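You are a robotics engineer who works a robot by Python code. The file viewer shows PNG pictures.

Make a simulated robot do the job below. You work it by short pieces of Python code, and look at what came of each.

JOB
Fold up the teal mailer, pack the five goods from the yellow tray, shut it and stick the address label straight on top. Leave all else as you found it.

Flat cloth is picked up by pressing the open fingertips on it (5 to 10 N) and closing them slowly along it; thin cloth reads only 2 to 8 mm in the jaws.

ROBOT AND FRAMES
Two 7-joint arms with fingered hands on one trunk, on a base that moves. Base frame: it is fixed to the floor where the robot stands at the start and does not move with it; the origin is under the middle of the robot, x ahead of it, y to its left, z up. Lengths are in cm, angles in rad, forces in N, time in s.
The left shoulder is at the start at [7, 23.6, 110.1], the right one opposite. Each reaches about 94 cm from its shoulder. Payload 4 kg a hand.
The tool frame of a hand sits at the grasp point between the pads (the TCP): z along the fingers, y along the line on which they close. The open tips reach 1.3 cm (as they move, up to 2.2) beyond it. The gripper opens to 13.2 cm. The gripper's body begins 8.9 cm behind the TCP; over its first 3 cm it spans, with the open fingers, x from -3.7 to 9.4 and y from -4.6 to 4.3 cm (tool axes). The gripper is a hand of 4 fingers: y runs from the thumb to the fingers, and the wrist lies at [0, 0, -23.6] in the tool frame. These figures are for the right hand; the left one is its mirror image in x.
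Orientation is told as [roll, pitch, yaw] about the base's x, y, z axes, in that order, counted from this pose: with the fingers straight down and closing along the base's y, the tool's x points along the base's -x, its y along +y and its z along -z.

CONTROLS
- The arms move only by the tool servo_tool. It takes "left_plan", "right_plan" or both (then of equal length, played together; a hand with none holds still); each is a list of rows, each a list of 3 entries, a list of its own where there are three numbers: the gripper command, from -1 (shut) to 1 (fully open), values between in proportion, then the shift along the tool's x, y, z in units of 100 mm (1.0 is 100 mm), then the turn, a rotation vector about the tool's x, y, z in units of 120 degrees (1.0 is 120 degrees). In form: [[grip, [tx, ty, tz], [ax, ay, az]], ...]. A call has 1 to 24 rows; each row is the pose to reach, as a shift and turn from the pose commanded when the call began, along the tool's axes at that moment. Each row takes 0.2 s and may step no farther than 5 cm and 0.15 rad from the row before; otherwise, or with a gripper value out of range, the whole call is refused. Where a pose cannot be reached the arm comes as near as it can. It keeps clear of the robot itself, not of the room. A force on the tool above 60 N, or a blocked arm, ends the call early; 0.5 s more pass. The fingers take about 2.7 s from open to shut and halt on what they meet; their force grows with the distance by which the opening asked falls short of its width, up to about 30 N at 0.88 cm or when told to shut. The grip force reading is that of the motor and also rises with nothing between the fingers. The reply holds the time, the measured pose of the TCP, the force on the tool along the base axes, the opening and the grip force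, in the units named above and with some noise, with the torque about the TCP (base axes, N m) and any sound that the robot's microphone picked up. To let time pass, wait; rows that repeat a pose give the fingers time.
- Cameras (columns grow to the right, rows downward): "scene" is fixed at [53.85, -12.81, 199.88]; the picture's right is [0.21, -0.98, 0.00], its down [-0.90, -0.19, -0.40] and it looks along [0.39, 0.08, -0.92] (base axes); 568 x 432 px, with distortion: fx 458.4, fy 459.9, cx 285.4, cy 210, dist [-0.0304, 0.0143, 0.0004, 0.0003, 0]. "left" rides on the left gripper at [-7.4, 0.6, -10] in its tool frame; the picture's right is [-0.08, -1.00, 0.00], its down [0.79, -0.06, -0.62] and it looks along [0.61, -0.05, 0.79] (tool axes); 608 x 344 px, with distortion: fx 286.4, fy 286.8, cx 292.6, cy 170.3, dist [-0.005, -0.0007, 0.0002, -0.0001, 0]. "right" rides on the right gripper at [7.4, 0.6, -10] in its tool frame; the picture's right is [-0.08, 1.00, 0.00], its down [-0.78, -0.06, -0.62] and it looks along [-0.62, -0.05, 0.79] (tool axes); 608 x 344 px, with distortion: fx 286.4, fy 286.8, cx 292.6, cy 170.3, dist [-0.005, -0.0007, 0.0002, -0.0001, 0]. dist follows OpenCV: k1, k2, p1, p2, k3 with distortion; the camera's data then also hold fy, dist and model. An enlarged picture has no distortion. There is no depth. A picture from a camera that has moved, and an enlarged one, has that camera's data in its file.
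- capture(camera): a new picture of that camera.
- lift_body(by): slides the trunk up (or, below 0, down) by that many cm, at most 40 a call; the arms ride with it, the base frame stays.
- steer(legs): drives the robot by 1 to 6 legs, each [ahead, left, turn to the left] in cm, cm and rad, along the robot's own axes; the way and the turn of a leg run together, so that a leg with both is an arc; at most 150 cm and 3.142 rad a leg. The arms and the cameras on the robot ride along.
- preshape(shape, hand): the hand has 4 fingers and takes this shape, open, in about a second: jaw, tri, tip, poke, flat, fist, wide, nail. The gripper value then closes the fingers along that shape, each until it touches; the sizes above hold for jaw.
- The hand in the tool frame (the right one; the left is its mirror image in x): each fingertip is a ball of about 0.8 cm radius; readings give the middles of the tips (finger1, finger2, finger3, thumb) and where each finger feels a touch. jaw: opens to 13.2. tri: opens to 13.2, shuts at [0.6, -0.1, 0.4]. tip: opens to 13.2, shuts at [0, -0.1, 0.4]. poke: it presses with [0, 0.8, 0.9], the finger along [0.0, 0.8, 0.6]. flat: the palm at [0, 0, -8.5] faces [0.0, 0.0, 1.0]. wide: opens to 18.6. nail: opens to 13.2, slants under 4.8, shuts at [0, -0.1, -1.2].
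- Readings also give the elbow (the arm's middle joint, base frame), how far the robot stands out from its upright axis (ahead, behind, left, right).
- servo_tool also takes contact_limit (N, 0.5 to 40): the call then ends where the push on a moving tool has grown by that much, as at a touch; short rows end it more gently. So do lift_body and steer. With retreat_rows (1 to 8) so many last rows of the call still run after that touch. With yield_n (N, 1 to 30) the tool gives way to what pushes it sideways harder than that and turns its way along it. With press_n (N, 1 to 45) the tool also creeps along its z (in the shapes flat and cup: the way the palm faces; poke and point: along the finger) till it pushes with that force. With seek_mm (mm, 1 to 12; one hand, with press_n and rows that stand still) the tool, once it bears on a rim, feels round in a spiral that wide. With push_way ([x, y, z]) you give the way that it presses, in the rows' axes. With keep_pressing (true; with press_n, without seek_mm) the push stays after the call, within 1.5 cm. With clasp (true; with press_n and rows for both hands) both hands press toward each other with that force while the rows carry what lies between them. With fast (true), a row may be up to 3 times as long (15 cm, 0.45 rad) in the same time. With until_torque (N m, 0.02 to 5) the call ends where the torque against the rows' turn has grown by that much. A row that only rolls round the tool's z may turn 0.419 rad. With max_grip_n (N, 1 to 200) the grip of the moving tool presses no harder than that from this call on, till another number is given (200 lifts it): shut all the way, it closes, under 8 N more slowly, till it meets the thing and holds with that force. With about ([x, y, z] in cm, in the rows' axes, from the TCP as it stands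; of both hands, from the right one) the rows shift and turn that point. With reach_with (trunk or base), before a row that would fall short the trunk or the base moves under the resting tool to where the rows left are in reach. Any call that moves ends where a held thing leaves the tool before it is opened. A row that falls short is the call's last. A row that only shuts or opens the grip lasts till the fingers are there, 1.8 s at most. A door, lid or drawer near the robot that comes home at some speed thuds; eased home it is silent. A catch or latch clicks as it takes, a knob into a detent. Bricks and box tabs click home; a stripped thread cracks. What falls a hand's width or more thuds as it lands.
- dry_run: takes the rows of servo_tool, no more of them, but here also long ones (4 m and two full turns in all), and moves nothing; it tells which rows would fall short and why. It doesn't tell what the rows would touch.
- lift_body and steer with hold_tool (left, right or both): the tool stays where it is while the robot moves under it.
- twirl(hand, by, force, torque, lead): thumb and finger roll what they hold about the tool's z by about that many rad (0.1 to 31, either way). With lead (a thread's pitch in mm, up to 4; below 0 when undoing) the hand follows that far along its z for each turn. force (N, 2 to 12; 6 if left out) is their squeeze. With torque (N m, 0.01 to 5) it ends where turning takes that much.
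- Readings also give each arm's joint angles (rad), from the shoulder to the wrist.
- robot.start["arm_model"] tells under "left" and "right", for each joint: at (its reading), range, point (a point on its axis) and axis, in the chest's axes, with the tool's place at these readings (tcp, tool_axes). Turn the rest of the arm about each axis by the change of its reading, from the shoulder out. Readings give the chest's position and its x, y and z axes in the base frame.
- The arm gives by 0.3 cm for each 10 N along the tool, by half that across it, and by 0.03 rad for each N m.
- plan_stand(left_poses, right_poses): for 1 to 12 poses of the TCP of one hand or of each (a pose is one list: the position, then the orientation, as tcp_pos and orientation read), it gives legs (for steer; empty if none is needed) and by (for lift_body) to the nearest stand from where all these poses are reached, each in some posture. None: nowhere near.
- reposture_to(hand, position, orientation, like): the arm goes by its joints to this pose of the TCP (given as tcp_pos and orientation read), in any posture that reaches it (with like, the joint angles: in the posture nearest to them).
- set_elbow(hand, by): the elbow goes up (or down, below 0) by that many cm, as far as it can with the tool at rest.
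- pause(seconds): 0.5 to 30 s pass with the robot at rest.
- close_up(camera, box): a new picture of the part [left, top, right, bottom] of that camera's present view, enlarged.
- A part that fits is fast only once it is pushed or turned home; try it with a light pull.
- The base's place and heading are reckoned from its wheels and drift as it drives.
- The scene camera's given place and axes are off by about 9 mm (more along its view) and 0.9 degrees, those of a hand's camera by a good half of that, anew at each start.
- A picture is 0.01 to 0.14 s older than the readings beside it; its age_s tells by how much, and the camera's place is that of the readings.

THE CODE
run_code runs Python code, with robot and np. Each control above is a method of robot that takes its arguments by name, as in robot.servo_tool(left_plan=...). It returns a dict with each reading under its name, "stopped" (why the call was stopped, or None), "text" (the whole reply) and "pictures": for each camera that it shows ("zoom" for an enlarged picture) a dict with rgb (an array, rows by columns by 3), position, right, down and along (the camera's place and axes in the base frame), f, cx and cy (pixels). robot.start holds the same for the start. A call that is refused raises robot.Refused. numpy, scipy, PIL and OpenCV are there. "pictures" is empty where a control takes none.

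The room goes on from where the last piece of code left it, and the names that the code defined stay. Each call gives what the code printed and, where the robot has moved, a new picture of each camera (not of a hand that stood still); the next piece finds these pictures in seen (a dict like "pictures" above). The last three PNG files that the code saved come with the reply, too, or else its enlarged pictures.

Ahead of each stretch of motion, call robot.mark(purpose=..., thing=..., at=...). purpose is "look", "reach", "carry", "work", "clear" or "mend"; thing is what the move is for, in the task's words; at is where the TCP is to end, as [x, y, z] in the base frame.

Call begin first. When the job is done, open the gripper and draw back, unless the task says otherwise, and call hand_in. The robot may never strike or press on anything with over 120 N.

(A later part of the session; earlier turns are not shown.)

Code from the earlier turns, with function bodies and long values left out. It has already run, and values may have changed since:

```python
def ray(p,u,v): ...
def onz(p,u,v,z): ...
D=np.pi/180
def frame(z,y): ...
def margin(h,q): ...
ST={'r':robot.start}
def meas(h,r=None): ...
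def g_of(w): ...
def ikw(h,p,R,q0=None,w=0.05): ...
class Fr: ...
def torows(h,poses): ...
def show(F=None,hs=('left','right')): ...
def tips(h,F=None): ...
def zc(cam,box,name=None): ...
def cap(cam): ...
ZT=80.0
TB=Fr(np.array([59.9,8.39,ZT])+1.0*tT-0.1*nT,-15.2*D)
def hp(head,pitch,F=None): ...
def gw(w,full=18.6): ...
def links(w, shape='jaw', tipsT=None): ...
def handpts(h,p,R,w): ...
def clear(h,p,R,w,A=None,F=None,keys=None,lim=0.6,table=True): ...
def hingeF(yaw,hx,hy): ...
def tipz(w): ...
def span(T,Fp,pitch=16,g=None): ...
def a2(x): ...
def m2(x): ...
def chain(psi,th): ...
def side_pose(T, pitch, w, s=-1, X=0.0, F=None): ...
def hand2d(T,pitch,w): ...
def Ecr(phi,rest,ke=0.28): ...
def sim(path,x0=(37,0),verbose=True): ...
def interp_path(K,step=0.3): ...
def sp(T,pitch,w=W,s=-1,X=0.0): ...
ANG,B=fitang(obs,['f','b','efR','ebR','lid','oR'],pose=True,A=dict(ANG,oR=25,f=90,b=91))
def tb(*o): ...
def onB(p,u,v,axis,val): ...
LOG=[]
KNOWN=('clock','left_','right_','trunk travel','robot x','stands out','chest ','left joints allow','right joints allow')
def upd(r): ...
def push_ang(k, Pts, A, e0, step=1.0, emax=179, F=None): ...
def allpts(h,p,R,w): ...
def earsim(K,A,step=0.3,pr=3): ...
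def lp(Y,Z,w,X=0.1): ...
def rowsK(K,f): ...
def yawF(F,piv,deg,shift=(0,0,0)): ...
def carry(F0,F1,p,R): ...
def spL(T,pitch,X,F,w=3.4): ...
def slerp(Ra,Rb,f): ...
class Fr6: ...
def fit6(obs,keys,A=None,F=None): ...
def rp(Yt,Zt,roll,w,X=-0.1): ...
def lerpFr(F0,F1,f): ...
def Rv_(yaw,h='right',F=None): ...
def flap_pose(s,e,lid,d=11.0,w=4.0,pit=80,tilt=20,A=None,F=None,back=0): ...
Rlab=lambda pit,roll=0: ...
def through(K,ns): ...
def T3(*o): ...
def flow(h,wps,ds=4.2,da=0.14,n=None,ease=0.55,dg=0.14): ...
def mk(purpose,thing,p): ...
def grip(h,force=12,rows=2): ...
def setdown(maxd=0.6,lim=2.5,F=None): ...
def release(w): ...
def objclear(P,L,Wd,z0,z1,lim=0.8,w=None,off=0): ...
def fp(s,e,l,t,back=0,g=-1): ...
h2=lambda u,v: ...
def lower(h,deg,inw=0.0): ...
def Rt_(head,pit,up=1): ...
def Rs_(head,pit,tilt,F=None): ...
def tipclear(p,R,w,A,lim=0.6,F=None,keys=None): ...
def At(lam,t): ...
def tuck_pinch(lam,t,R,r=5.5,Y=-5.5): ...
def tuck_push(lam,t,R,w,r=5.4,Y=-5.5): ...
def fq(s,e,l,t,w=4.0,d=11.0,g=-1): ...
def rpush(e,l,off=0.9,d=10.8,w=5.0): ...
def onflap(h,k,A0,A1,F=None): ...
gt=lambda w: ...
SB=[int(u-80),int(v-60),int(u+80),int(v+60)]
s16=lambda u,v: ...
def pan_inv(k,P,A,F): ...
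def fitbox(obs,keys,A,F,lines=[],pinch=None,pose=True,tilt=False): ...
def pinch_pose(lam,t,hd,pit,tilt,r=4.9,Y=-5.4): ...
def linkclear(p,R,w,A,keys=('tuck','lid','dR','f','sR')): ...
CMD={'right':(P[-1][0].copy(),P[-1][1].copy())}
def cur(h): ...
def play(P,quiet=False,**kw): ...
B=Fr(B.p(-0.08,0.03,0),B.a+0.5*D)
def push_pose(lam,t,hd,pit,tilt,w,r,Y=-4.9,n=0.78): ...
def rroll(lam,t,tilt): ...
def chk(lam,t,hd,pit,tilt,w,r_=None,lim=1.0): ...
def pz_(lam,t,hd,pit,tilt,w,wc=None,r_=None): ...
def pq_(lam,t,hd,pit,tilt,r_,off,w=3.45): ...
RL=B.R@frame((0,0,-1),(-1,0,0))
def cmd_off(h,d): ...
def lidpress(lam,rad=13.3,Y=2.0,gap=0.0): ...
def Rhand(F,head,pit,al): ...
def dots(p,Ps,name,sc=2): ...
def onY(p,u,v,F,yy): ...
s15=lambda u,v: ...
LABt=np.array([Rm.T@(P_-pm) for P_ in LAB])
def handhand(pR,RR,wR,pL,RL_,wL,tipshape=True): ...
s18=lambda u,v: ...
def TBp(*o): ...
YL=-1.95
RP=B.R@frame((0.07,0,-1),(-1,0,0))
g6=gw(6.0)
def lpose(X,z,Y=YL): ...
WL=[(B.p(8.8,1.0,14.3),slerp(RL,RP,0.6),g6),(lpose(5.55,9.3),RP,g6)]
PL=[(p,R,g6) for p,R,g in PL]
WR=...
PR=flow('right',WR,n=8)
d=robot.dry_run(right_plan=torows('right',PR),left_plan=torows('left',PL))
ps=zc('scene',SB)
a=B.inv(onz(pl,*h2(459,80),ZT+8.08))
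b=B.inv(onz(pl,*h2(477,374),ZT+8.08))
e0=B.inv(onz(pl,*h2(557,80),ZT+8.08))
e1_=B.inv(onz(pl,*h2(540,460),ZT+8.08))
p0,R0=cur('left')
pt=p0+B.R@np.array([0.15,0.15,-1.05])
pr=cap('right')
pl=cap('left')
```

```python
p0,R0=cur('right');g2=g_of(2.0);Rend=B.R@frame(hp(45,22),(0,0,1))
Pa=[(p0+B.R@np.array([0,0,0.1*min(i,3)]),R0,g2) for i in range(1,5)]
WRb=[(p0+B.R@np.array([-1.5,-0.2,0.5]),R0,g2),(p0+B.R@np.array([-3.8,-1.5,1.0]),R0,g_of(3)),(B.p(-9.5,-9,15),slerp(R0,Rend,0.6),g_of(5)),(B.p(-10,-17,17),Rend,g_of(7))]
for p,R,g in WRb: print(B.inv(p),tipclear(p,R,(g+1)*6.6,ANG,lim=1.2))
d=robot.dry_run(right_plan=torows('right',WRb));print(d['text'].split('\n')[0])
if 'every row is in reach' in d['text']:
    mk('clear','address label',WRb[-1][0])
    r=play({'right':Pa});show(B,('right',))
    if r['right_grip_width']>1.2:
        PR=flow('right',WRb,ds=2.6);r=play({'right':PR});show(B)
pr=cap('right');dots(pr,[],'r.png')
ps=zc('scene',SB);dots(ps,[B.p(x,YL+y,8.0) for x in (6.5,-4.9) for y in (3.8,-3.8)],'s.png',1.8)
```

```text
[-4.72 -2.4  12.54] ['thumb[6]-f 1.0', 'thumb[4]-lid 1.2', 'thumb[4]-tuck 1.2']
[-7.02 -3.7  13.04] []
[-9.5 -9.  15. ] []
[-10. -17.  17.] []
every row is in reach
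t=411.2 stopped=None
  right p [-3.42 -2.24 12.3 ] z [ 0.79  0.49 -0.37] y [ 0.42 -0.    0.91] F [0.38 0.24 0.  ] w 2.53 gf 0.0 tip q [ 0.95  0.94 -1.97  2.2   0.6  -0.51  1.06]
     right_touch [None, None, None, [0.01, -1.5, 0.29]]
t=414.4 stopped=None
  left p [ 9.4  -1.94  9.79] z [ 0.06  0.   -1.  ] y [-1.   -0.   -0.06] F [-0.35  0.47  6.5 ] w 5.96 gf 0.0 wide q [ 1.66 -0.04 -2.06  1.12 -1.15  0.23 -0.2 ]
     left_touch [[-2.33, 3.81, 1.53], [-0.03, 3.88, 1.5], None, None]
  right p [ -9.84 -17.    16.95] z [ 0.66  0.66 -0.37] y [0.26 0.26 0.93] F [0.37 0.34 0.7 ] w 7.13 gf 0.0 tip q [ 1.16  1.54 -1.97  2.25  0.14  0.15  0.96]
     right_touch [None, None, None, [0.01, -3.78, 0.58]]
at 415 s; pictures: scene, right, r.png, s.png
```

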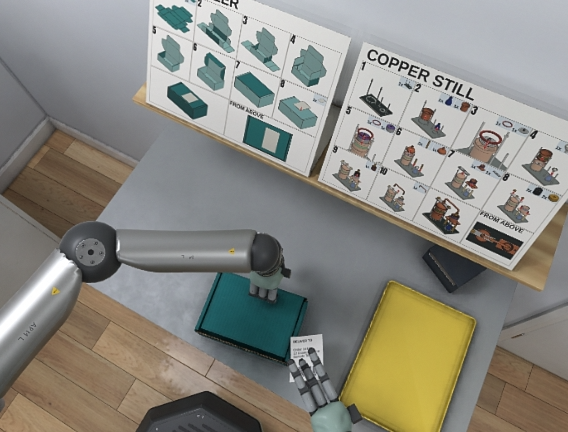

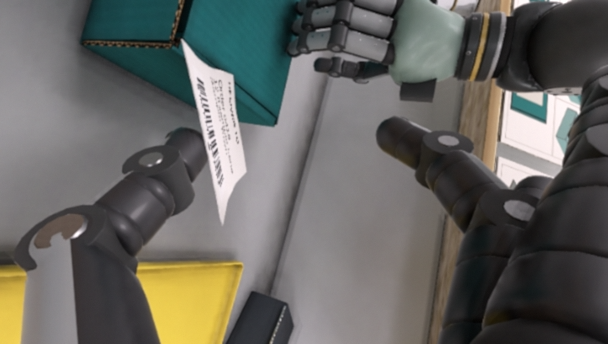

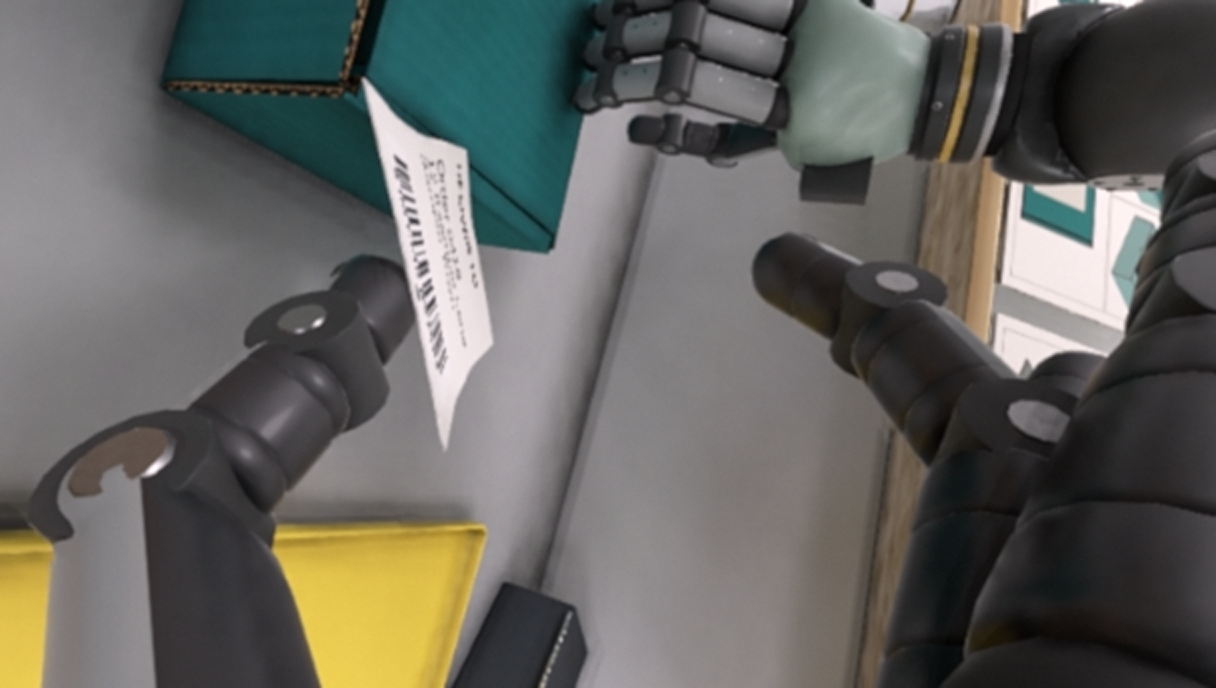

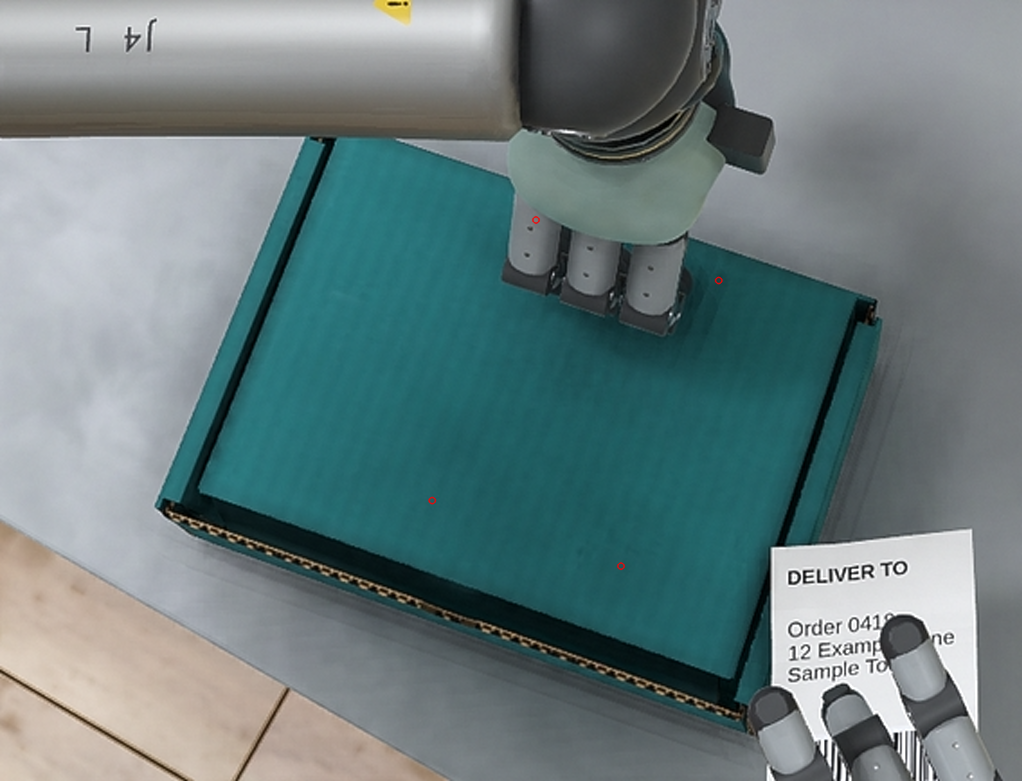

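```python
obs=[(ps,'lid',30.6,10.72,*s18(199,492)),(ps,'lid',30.6,-10.72,*s18(733,677)),(ps,'lid',15.5,-10.72,*s18(859,297)),(ps,'f',-15.42,11.5,*s18(163,507)),(ps,'f',-15.42,-11.5,*s18(747,722))]
A1,F1=fitbox(obs,[],ANG,B)
LC=[B.inv(onz(ps,*s18(*uv),ZT+z)) for uv,z in [((199,492),7.8),((733,677),7.8),((859,297),8.05)]];print(np.array(LC))
ps2=zc('scene',[270,322,350,392],'s2.png');pzr=zc('right',[150,20,290,240],'rz.png')
fl=TBp((ps,*s18(771,547)),(pr,*h2(467,149)));fr_=TBp((ps,*s18(972,530)),(pr,*h2(494,343)));print(fl,fr_)
print(tips('right'))
for l in LOG[-3:]: print([x for x in l.split('\n') if not x.startswith(KNOWN)])
```

```text
{} lam -1.0 pose [-0.58 -0.34 -0.37] res [ 0.05 -0.06 -0.05  0.16 -0.04 -0.02  0.24  0.14 -0.2  -0.2 ]
[[ -7.42  10.42   7.8 ]
 [ -7.34 -11.02   7.8 ]
 [  7.58 -11.15   8.05]]
(array([ -2.52, -10.79,   8.07]), array([0.11, 0.11])) (array([  0.28, -17.76,   9.52]), array([0.09, 0.09]))
[[ -9.63 -13.4   26.82]
 [ -8.4  -15.56  20.73]
 [ -6.28 -16.64  26.63]
 [-10.76 -18.01  12.61]]
[]
[]
[]
at 415 s; pictures: s2.png, rz.png
```

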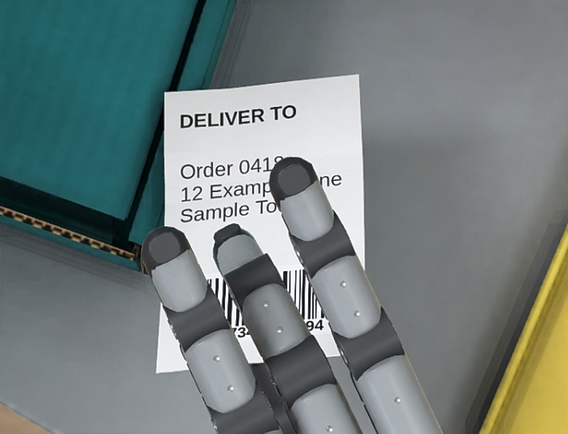

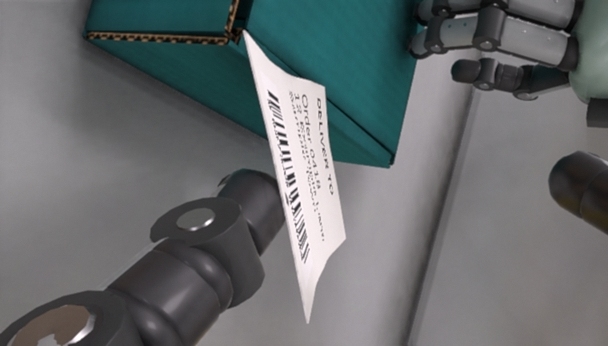

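```python
nl=TBp((ps2,156,373),(pzr,243,29));fl=TBp((ps2,164,92),(pzr,324,85));fr_=TBp((ps2,359,74),(pzr,346,238));print(nl,fl,fr_)
# near right: on its ray, 7.62 from near left
o,dv=ray(pzr,308,324);ts=np.linspace(5,25,2001);Q=B.inv(o+ts[:,None]*dv);dd=np.abs(np.linalg.norm(Q-nl[0],axis=1)-7.62);idx=[i for i in range(1,2000) if dd[i]<dd[i-1] and dd[i]<=dd[i+1]];print(Q[idx],dd[idx])
for uv in [(268,62),(297,80),(328,259),(318,282)]:
    o,dv=ray(pzr,*uv);Q=B.inv(o+ts[:,None]*dv);cw=(fl[0]-fr_[0])/np.linalg.norm(fl[0]-fr_[0]);ref=fl[0] if uv[1]<150 else fr_[0]
    print(uv,Q[np.abs((Q-ref)@cw).argmin()])
pm,Rm=meas('right');print('cross axis in tool',Rm.T@B.R@cw, 'thumb',ST['r']['right_fingertips'][3],'near left in tool',Rm.T@(B.p(nl[0])-pm))
print('closed: ',LABt, (LABt[0]-LABt[1])/7.6)
```

```text
(array([-12.52, -13.86,  12.53]), array([0.11, 0.11])) (array([ -2.54, -10.8 ,   8.03]), array([0.12, 0.12])) (array([  0.32, -17.77,   9.49]), array([0.09, 0.09]))
[[-14.13 -19.79  17.02]
 [ -9.57 -20.65  14.31]] [0. 0.]
(268, 62) [ -9.69 -13.14  10.86]
(297, 80) [ -5.77 -11.94   8.96]
(328, 259) [ -3.01 -18.9   10.65]
(318, 282) [ -5.85 -19.76  12.11]
cross axis in tool [ 0.91 -0.03  0.42] thumb [-0.05, -4.54, 0.34] near left in tool [ 4.13 -3.97  1.94]
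closed:  [[ 4.03  0.14  1.4 ]
 [-2.6   0.36 -2.25]
 [-1.1  -3.69 10.86]
 [-7.76 -3.5   7.2 ]] [ 0.87 -0.03  0.48]
at 415 s; pictures: none, as the robot has not moved
```

```python
B=Fr(B.p(-0.68,-0.1,0),B.a-0.2*D);print(TB.inv(B.o),(B.a-TB.a)/D)
wR=1.5;bond=np.array([0,-0.95,0.55])
def lay(a2,a3,pitch,Xf=6.5,Y=YL,dz=0.0,yaw=-0.7):
    a1=pitch+10.5;R=Rhand(B,yaw,pitch,30)
    dx=3.0*np.cos(a1*D)+3.8*np.cos(a2*D)+3.8*np.cos(a3*D);h=3.0*np.sin(a1*D)+3.8*np.sin(a2*D)+3.8*np.sin(a3*D)
    return B.p(Xf-dx,Y,8.08+h+dz)-R@bond,R,g_of(wR)
for a in [(30,36,9),(24,14,18),(16,2,26),(7,-1,33),(-1,-1,38),(-1,-1,43),(-1,-1,48)]:
    p,R,g=lay(*a);print(a,B.inv(p),tipclear(p,R,wR,ANG,lim=1.0),'ik',[round(float(x),2) for x in (ikw('right',p,R)[1],margin('right',ikw('right',p,R)[0]))])
pF,RF,_=lay(-1,-1,42)
for lean in (15,22,28):
  for wl in (8,10,12):
    Rl=B.R@frame((-np.sin(lean*D),0,-np.cos(lean*D)),(-1,0,0));ball=links(wl)[2][0][0]
    o=[]
    for X in (4.6,1.2,0.2):
        pl_=B.p(X,YL,8.0+0.95)-Rl@ball;res=ikw('left',pl_,Rl)
        o.append('X%.1f hh %.1f e%.1f m%.2f %s'%(X,handhand(pF,RF,wR,pl_,Rl,wl),res[1],margin('left',res[0]),[c for c in clear('left',pl_,Rl,wl,ANG,B,keys=['lid','b'],lim=1.0) if 'thumb' in c]))
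    print(lean,wl,o,'wrist',TB.inv(pl_-23.6*Rl[:,2]))
```

```text
[12.73 -4.55  0.  ] 9.329143709943226
(30, 36, 9) [-3.02 -2.22 14.23] [] ik [0.0, 0.39]
(24, 14, 18) [-3.46 -2.22 13.03] [] ik [0.0, 0.34]
(16, 2, 26) [-3.38 -2.22 12.11] ['thumb[8]-f 0.8', 'thumb[4]-lid 0.9', 'thumb[6]-tuck 0.9'] ik [0.0, 0.31]
(7, -1, 33) [-3.13 -2.23 11.6 ] ['thumb[7]-f 0.8', 'thumb[4]-lid 0.7', 'thumb[6]-tuck 0.9'] ik [0.0, 0.3]
(-1, -1, 38) [-2.88 -2.23 11.24] ['thumb[7]-f 0.9', 'thumb[4]-lid 0.5', 'thumb[6]-tuck 0.8'] ik [0.0, 0.3]
(-1, -1, 43) [-2.59 -2.23 11.38] ['thumb[4]-lid 0.9'] ik [0.0, 0.3]
(-1, -1, 48) [-2.28 -2.23 11.49] [] ik [0.0, 0.32]
15 8 ['X4.6 hh 1.5 e0.0 m0.00 []', 'X1.2 hh -1.0 e0.0 m0.20 []', "X0.2 hh -1.7 e0.0 m0.24 ['thumb[2]-lid 0.9', 'thumb[0]-b 0.5']"] wrist [23.99 -4.68 31.06]
15 10 ['X4.6 hh 2.2 e0.2 m0.00 []', 'X1.2 hh -0.2 e0.0 m0.16 []', 'X0.2 hh -0.9 e0.0 m0.20 []'] wrist [24.94 -4.52 30.77]
15 12 ['X4.6 hh 2.9 e0.4 m0.00 []', 'X1.2 hh 0.5 e0.0 m0.12 []', 'X0.2 hh -0.2 e0.0 m0.16 []'] wrist [25.89 -4.37 30.48]
22 8 ['X4.6 hh 2.2 e0.8 m0.00 []', 'X1.2 hh -0.1 e0.0 m0.00 []', "X0.2 hh -0.7 e0.0 m0.07 ['thumb[0]-b 0.2']"] wrist [26.57 -4.25 29.56]
22 10 ['X4.6 hh 2.9 e1.0 m0.00 []', 'X1.2 hh 0.7 e0.2 m0.00 []', 'X0.2 hh 0.1 e0.0 m0.00 []'] wrist [27.48 -4.1  29.16]
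22 12 ['X4.6 hh 3.5 e1.2 m0.00 []', 'X1.2 hh 1.5 e0.5 m0.00 []', 'X0.2 hh 0.9 e0.2 m0.00 []'] wrist [28.38 -3.96 28.76]
28 8 ['X4.6 hh 2.7 e1.4 m0.00 []', "X1.2 hh 0.7 e0.7 m0.00 ['thumb[0]-b 0.9']", "X0.2 hh 0.1 e0.4 m0.00 ['thumb[0]-b -0.1']"] wrist [28.63 -3.92 28.04]
28 10 ['X4.6 hh 3.3 e1.7 m0.00 []', 'X1.2 hh 1.4 e0.9 m0.00 []', 'X0.2 hh 0.8 e0.7 m0.00 []'] wrist [29.48 -3.77 27.55]
28 12 ['X4.6 hh 4.0 e1.9 m0.00 []', 'X1.2 hh 2.0 e1.1 m0.00 []', 'X0.2 hh 1.1 e0.9 m0.00 []'] wrist [30.34 -3.63 27.05]
at 415 s; pictures: none, as the robot has not moved
```

```python
def Rleft(psi,lean):
    u=np.array([-np.cos(psi*D),-np.sin(psi*D),0]);return B.R@frame(np.sin(lean*D)*u+[0,0,-np.cos(lean*D)],u)
def ltip(X,Y,z,R,w): return B.p(X,Y,z+0.95)-R@links(w)[2][0][0]
for pitch in (38,42):
 pF,RF,_=lay(-1,-1,pitch)
 for psi in (20,30,40):
  for lean in (15,22,28):
    wl=12;Rl=Rleft(psi,lean);o=[]
    for X in (4.6,1.0):
        pl_=ltip(X,YL,8.0,Rl,wl);res=ikw('left',pl_,Rl)
        o.append('X%.1f hh %.1f e%.1f m%.2f %s'%(X,handhand(pF,RF,wR,pl_,Rl,wl),res[1],margin('left',res[0]),[c for c in clear('left',pl_,Rl,wl,ANG,B,keys=['lid','b'],lim=1.0) if 'thumb' in c]))
    print(pitch,psi,lean,o,'wrist',TB.inv(pl_-23.6*Rl[:,2]))
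```

```text
38 20 15 ['X4.6 hh 4.1 e0.0 m0.23 []', 'X1.0 hh 1.6 e0.0 m0.23 []'] wrist [25.2  -0.04 30.48]
38 20 22 ['X4.6 hh 4.7 e0.0 m0.00 []', 'X1.0 hh 1.9 e0.0 m0.29 []'] wrist [27.41  1.2  28.76]
38 20 28 ['X4.6 hh 5.0 e0.5 m0.00 []', 'X1.0 hh 2.1 e0.0 m0.11 []'] wrist [29.14  2.17 27.05]
38 30 15 ['X4.6 hh 4.4 e0.0 m0.24 []', 'X1.0 hh 1.5 e0.0 m0.24 []'] wrist [23.94  1.81 30.48]
38 30 22 ['X4.6 hh 4.6 e0.0 m0.28 []', 'X1.0 hh 1.7 e0.0 m0.23 []'] wrist [25.9   3.41 28.76]
38 30 28 ['X4.6 hh 4.7 e0.0 m0.10 []', 'X1.0 hh 1.9 e0.0 m0.28 []'] wrist [27.44  4.67 27.05]
38 40 15 ['X4.6 hh 4.0 e0.0 m0.24 []', 'X1.0 hh 1.2 e0.0 m0.27 []'] wrist [22.38  3.4  30.48]
38 40 22 ['X4.6 hh 4.2 e0.0 m0.25 []', 'X1.0 hh 1.4 e0.0 m0.27 []'] wrist [24.03  5.32 28.76]
38 40 28 ['X4.6 hh 4.3 e0.0 m0.31 []', 'X1.0 hh 1.6 e0.0 m0.26 []'] wrist [25.33  6.83 27.05]
42 20 15 ['X4.6 hh 3.4 e0.0 m0.23 []', 'X1.0 hh 1.3 e0.0 m0.23 []'] wrist [25.2  -0.04 30.48]
42 20 22 ['X4.6 hh 4.0 e0.0 m0.00 []', 'X1.0 hh 1.6 e0.0 m0.29 []'] wrist [27.41  1.2  28.76]
42 20 28 ['X4.6 hh 4.5 e0.5 m0.00 []', 'X1.0 hh 1.8 e0.0 m0.11 []'] wrist [29.14  2.17 27.05]
42 30 15 ['X4.6 hh 3.7 e0.0 m0.24 []', 'X1.0 hh 1.4 e0.0 m0.24 []'] wrist [23.94  1.81 30.48]
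42 30 22 ['X4.6 hh 4.3 e0.0 m0.28 []', 'X1.0 hh 1.6 e0.0 m0.23 []'] wrist [25.9   3.41 28.76]
42 30 28 ['X4.6 hh 4.4 e0.0 m0.10 []', 'X1.0 hh 1.8 e0.0 m0.28 []'] wrist [27.44  4.67 27.05]
42 40 15 ['X4.6 hh 3.7 e0.0 m0.24 []', 'X1.0 hh 1.1 e0.0 m0.27 []'] wrist [22.38  3.4  30.48]
42 40 22 ['X4.6 hh 3.9 e0.0 m0.25 []', 'X1.0 hh 1.3 e0.0 m0.27 []'] wrist [24.03  5.32 28.76]
42 40 28 ['X4.6 hh 4.1 e0.0 m0.31 []', 'X1.0 hh 1.5 e0.0 m0.26 []'] wrist [25.33  6.83 27.05]
at 415 s; pictures: none, as the robot has not moved
```

```python
CMD.clear();RP=Rleft(20,15);wl=12;g12=gw(12)
offl=cmd_off('left',robot.dry_run(left_plan=[[g6,[0,0,0],[0,0,0]]]));pl0,Rl0=meas('left');CMD['left']=(pl0+offl,Rl0)
ph,Rh,gh=lay(30,36,9,dz=1.3)
p0,R0=cur('right')
WR=[(p0+B.R@np.array([0,0,1.5]),slerp(R0,Rh,0.08),gh),(B.p(-8,-14,19),slerp(R0,Rh,0.35),gh),(B.p(-4.5,-7,17.3),slerp(R0,Rh,0.8),gh),(ph,Rh,gh)]
PR=flow('right',WR,n=13);PR=[(p,R,gh) for p,R,g in PR]
WL=[(pl0+[0,0,2.0],Rl0,g6),(ltip(7.6,-1.0,12.5,RP,wl),RP,g12)]
PL=flow('left',WL,n=8);PL+= [PL[-1]]*5
for (p,R,g),(pl_,Rl_,gl_) in zip(PR,PL): print(B.inv(p),B.inv(pl_),'hands %.1f'%handhand(p,R,3,pl_,Rl_,(gl_+1)*9.3),clear('left',pl_,Rl_,(gl_+1)*9.3,ANG,B,keys=['lid','b'],lim=0.5))
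d=robot.dry_run(right_plan=torows('right',PR),left_plan=torows('left',PL));print(d['text'].split('\n')[0])
```

```text
[ -9.1  -16.93  18.  ] [10.1  -1.78 11.18] hands 15.8 []
[ -9.04 -16.76  18.62] [10.1  -1.8  11.86] hands 16.0 []
[ -8.47 -15.2   18.93] [10.31 -1.64 11.99] hands 14.9 []
[ -7.82 -13.58  18.99] [10.75 -1.3  12.08] hands 14.1 []
[ -7.15 -12.22  18.83] [11.42 -0.77 12.14] hands 13.7 []
[ -6.42 -10.88  18.53] [12.33 -0.03 12.18] hands 13.6 []
[-5.7  -9.55 18.12] [13.19  0.69 12.19] hands 13.3 []
[-5.02 -8.21 17.68] [13.9   1.29 12.19] hands 12.8 []
[-4.45 -6.86 17.26] [13.9   1.29 12.19] hands 11.8 []
[-3.95 -5.48 16.8 ] [13.9   1.29 12.19] hands 10.8 []
[-3.52 -4.09 16.29] [13.9   1.29 12.19] hands 9.9 []
[-3.21 -3.01 15.85] [13.9   1.29 12.19] hands 9.1 []
[-3.02 -2.22 15.53] [13.9   1.29 12.19] hands 8.6 []
every row is in reach
at 415 s; pictures: scene
```

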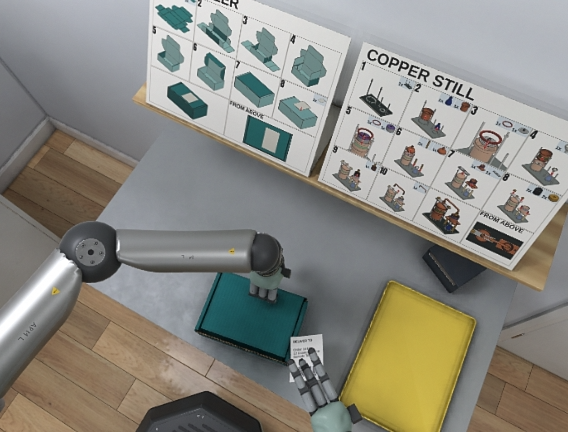

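```python
mk('mend','address label',PR[-1][0])
r=play({'right':PR[:3],'left':PL[:3]});show(B)
pr=cap('right');dots(pr,[],'r.png')
```

```text
t=416.4 stopped=None
  left p [10.23 -1.55 12.12] z [-0.01 -0.01 -1.  ] y [-1.   -0.09  0.01] F [-0.24  0.38 -1.  ] w 7.37 gf 0.1 wide q [ 1.68 -0.04 -2.02  1.05 -1.21  0.33 -0.2 ]
  right p [ -8.43 -15.25  18.92] z [ 0.71  0.63 -0.32] y [0.25 0.19 0.95] F [0.49 0.15 0.2 ] w 2.11 gf 10.2 tip q [ 1.13  1.52 -1.98  2.32  0.26  0.07  0.97]
     right_touch [None, None, None, [0.03, -1.56, 0.24]]
at 417 s; pictures: scene, right, left, r.png
```

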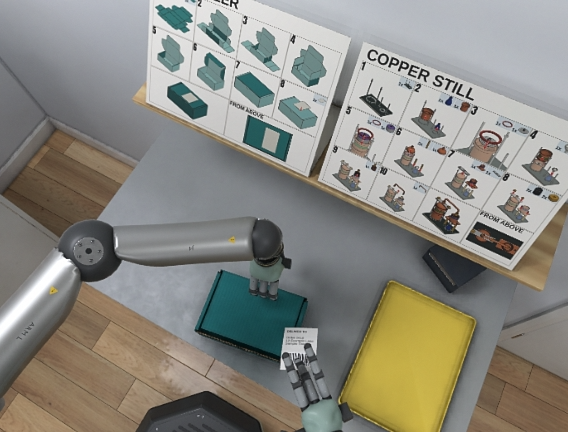

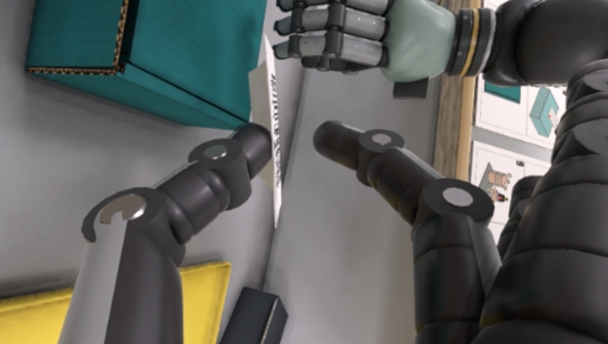

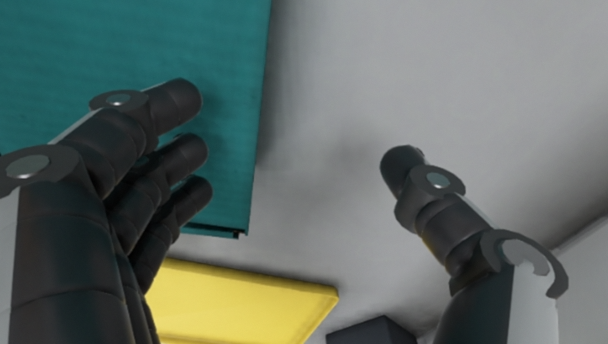

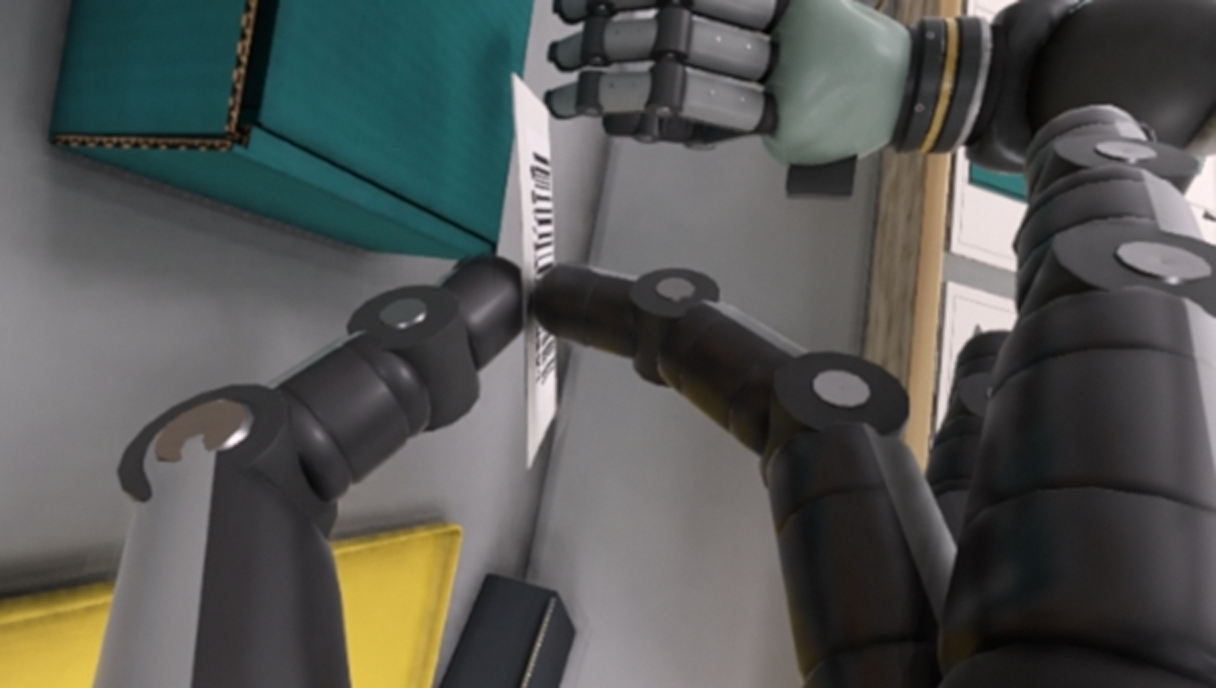

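```python
r=robot.capture(camera='right');print(r['text'][:1500])
```

```text
taken
at 417 s; pictures: none, as the robot has not moved
```

```python
CMD.clear()
PR2=flow('right',[(B.p(-4.5,-7,17.3),slerp(R0,Rh,0.8),gh),(ph,Rh,gh)],n=9);PR2=[(p,R,gh) for p,R,g in PR2]
PL2=flow('left',[WL[-1]],n=6);PL2=[(p,R,g12) for p,R,g in PL2];PL2+=[PL2[-1]]*3
mk('mend','address label',ph)
r=play({'right':PR2,'left':PL2});show(B);print(r['right_fingertips'])
pr=cap('right');dots(pr,[],'r.png')
ps=zc('scene',SB);dots(ps,[],'s.png',1.8)
pl=cap('left');dots(pl,[],'l.png')
```

```text
t=420.2 stopped=None
  left p [13.95  1.15 12.33] z [-0.24 -0.09 -0.97] y [-0.91 -0.33  0.26] F [-0.13  0.29  0.  ] w 12.05 gf 0.0 wide q [ 1.6  -0.23 -2.43  0.47 -1.18  1.02 -0.24]
  right p [-3.11 -2.28 15.55] z [ 0.86  0.49 -0.13] y [ 0.15 -0.    0.99] F [-0.73  0.23 -0.6 ] w 1.4 gf 0.1 tip q [ 0.84  0.9  -2.01  2.17  0.93 -0.31  0.73]
     right_touch [None, None, None, [0.07, -0.83, 0.35]]
[[2.36, 10.3, -1.3], [0.06, 1.55, 0.56], [-2.27, 10.19, -1.16], [-0.02, -1.76, 0.45]]
at 420 s; pictures: scene, right, left, r.png, s.png, l.png
```

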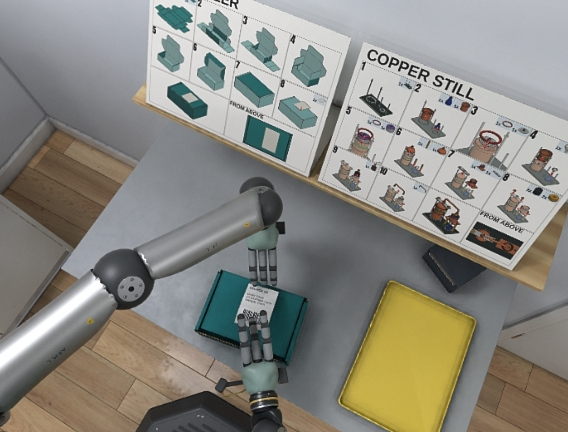

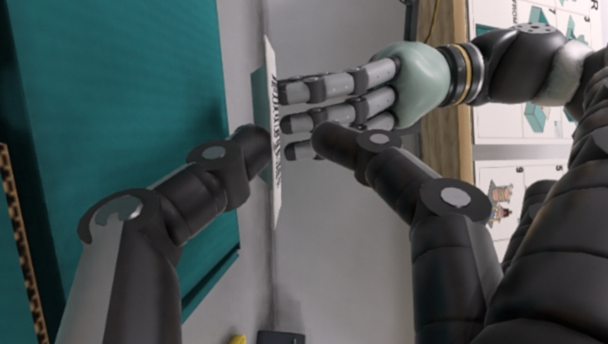

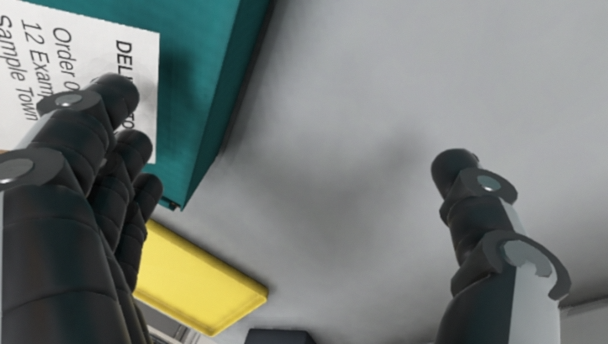

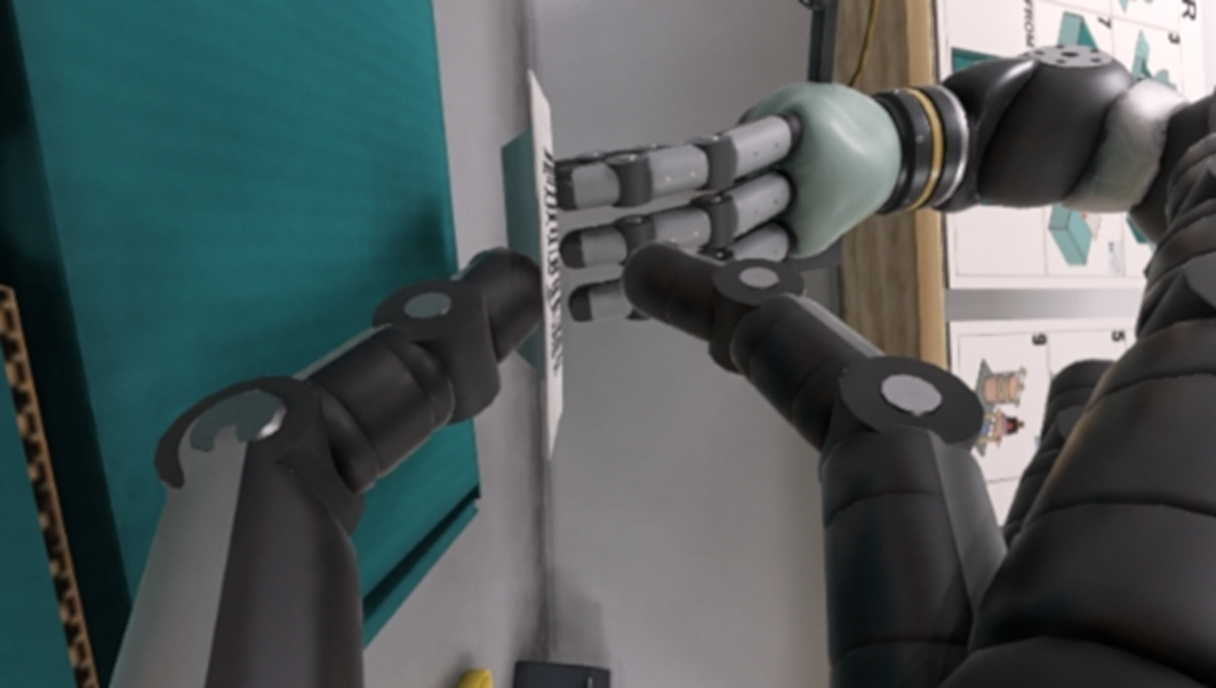

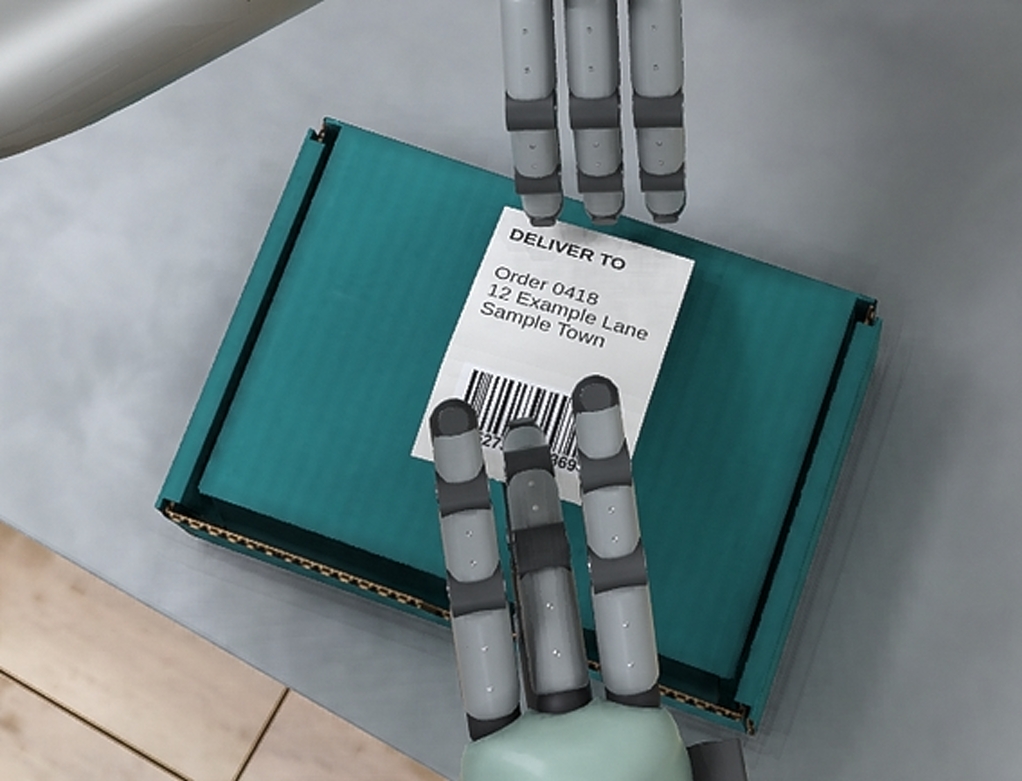

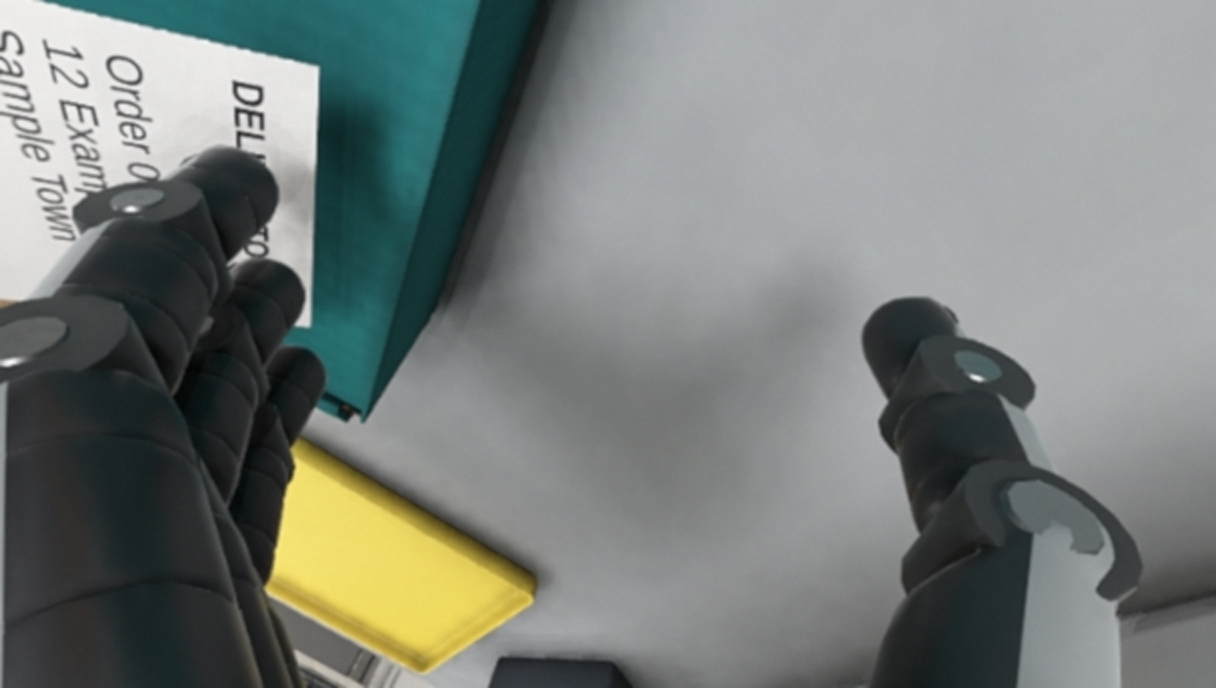

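```python
fl=TBp((ps,*s18(504,207)),(pr,*h2(502,147)),(pl,*h2(319,66)));fr_=TBp((ps,*s18(694,261)),(pl,*h2(311,327)));nl=TBp((ps,*s18(411,455)),(pr,*h2(529,69)))
print(fl,fr_,nl,sep='\n')
o,dv=ray(pr,*h2(550,461));Q=B.inv(o+ts[:,None]*dv);dd=np.abs(np.linalg.norm(Q-nl[0],axis=1)-7.62);idx=[i for i in range(1,2000) if dd[i]<dd[i-1] and dd[i]<=dd[i+1]];print('near right',Q[idx])
print('kink',onY(pr,*h2(551,110),B,nl[0][1]+0.1),onY(pr,*h2(564,410),B,nl[0][1]-7.5))
print('far edge yaw',np.degrees(np.arctan2(-(fl[0][0]-fr_[0][0]),fl[0][1]-fr_[0][1])),'left edge yaw',np.degrees(np.arctan2(fl[0][1]-nl[0][1],fl[0][0]-nl[0][0])))
LC=[B.inv(onz(ps,*s18(*uv),ZT+z)) for uv,z in [((199,492),7.8),((733,677),7.8),((859,297),8.05),((341,125),8.05)]];print(np.array(LC))
print(tips('right'))
```

```text
(array([ 6.69,  3.  , 10.83]), array([0.16, 0.16, 0.05]))
(array([ 7.08, -4.71, 10.34]), array([0.02, 0.02]))
(array([-3.78,  2.24, 14.97]), array([0.16, 0.16]))
near right [[-9.05 -3.1  16.29]
 [-3.14 -5.34 14.6 ]]
kink [-0.99  2.34 14.68] [ 0.57 -5.26 14.06]
far edge yaw 2.890207553926704 left edge yaw 4.155857340306855
[[ -6.77  10.49   7.8 ]
 [ -6.62 -10.94   7.8 ]
 [  8.3  -11.02   8.05]
 [  8.27  10.68   8.05]]
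[[-3.79 -0.88 26.08]
 [-2.42 -1.96 17.01]
 [-1.46 -4.86 25.6 ]
 [-2.98 -2.07 13.75]]
at 420 s; pictures: none, as the robot has not moved
```

```python
pm,Rm=meas('right')
c=np.array([-3.78,2.24,14.97])-[-3.14,-5.34,14.6]+fl[0]-fr_[0];c/=np.linalg.norm(c);a=hp(3.8,7);a-=c*(a@c);a/=np.linalg.norm(a)
print(c,a);RLt=Rm.T@B.R@np.c_[a,c,np.cross(a,c)]
nc=Rm.T@(B.p(-3.46,-1.55,14.75)-pm)   # centre of the near end, tool frame
def lay2(a1,a2,a3,Xf=6.5,Y=YL,dz=0.0):
    ax=hp(0,a1);R=B.R@np.c_[ax,[0,1,0],np.cross(ax,[0,1,0])]@RLt.T
    A_=np.array([a1,a2,a3])*D
    return B.p(Xf-3.8*np.cos(A_).sum(),Y,8.1+3.8*np.sin(A_).sum()+dz)-R@nc,R,gh
WR=[lay2(*a_) for a_ in [(12,26,38),(22,22,18),(31,13,4),(38,4,-1),(43,-1,-1)]]
for p,R,g in WR: print(B.inv(p),(B.R.T@R)[:,2],tipclear(p,R,wR,ANG,lim=1.0),'hh',[round(handhand(p,R,wR,ltip(X,YL,8.0,RP,wl),RP,wl),1) for X in (4.6,0.9)])
PR=flow('right',WR,ds=1.0,da=0.075);print(len(PR))
PL=flow('left',[(ltip(6.2,YL+0.5,12.3,RP,wl),RP,g12),(ltip(4.6,YL,9.4,RP,wl),RP,g12)],n=len(PR)-4);PL=[(cur('left')[0],RP,g12)]*4+PL
for (p,R,g),(pl_,Rl_,_) in zip(PR,PL): print(B.inv(p),B.inv(pl_+Rl_@links(wl)[2][0][0]))
d=robot.dry_run(right_plan=torows('right',PR),left_plan=torows('left',PL));print(d['text'].split('\n')[0])
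```

```text
[-0.07  1.    0.06] [ 0.99  0.07 -0.12]
[-3.25 -2.66 13.71] [ 0.88  0.42 -0.23] [] hh [6.4, 3.1]
[-3.65 -2.66 12.86] [ 0.82  0.42 -0.38] [] hh [6.4, 3.3]
[-3.63 -2.66 11.82] [ 0.75  0.42 -0.51] ['thumb[4]-lid 0.9'] hh [5.8, 2.6]
[-3.39 -2.66 11.2 ] [ 0.69  0.42 -0.59] ['thumb[6]-f 0.9', 'thumb[4]-lid 0.6', 'thumb[5]-tuck 0.8'] hh [4.4, 2.0]
[-3.14 -2.66 11.06] [ 0.63  0.42 -0.65] ['thumb[4]-lid 0.7', 'thumb[4]-tuck 1.0'] hh [3.3, 1.1]
10
[-3.14 -2.45 14.85] [ 7.65 -1.14 13.59]
[-3.2  -2.62 14.04] [ 7.65 -1.14 13.59]
[-3.35 -2.66 13.45] [ 7.65 -1.14 13.59]
[-3.58 -2.66 13.11] [ 7.65 -1.14 13.59]
[-3.65 -2.66 12.7 ] [ 7.02 -1.27 13.5 ]
[-3.64 -2.66 12.16] [ 6.29 -1.43 13.29]
[-3.61 -2.66 11.67] [ 5.61 -1.6  12.8 ]
[-3.44 -2.66 11.26] [ 5.05 -1.77 11.95]
[-3.28 -2.66 11.11] [ 4.73 -1.88 11.08]
[-3.14 -2.66 11.06] [ 4.6  -1.95 10.35]
every row is in reach
at 420 s; pictures: scene
```

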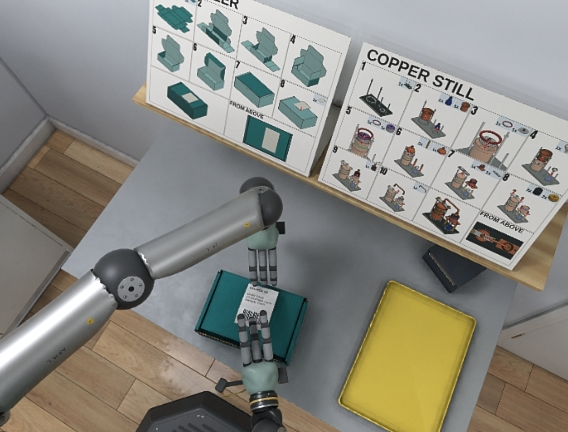

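```python
mk('carry','address label',PR[-1][0])
r=play({'right':PR,'left':PL});show(B);print(tips('right'),tips('left'),r['right_torque'])
KP3=[B.p(x,YL+y,8.05) for x in (6.5,2.7,-1.1) for y in (3.8,-3.8)]
pr=cap('right');dots(pr,KP3,'r.png')
ps=zc('scene',SB);dots(ps,KP3,'s.png',1.8)
pl=cap('left');dots(pl,KP3,'l.png')
```

```text
t=422.9 stopped=None
  left p [10.83  0.37  8.82] z [-0.25 -0.08 -0.96] y [-0.91 -0.33  0.26] F [-0.21  0.08 -0.4 ] w 12.05 gf 0.0 wide q [ 1.59 -0.14 -2.23  0.68 -1.18  0.78 -0.17]
  right p [-3.04 -2.53 11.  ] z [ 0.63  0.42 -0.65] y [0.7  0.04 0.71] F [ 0.57 -0.65  0.  ] w 1.59 gf 0.0 tip q [ 1.24  0.92 -1.92  2.26 -0.13 -0.73  1.78]
     right_touch [None, None, None, [-0.02, -0.91, 0.31]]
[[ 2.62 -0.5  19.78]
 [-1.62 -2.17 11.75]
 [ 4.13 -4.65 18.37]
 [-4.12 -2.49  9.47]] [[ 3.76  0.31 10.02]
 [ 4.59 -1.96 10.04]
 [ 5.31 -4.12 10.09]
 [17.06  2.61  6.62]] [-0.02, 0.0, -0.01]
at 423 s; pictures: scene, right, left, r.png, s.png, l.png
```

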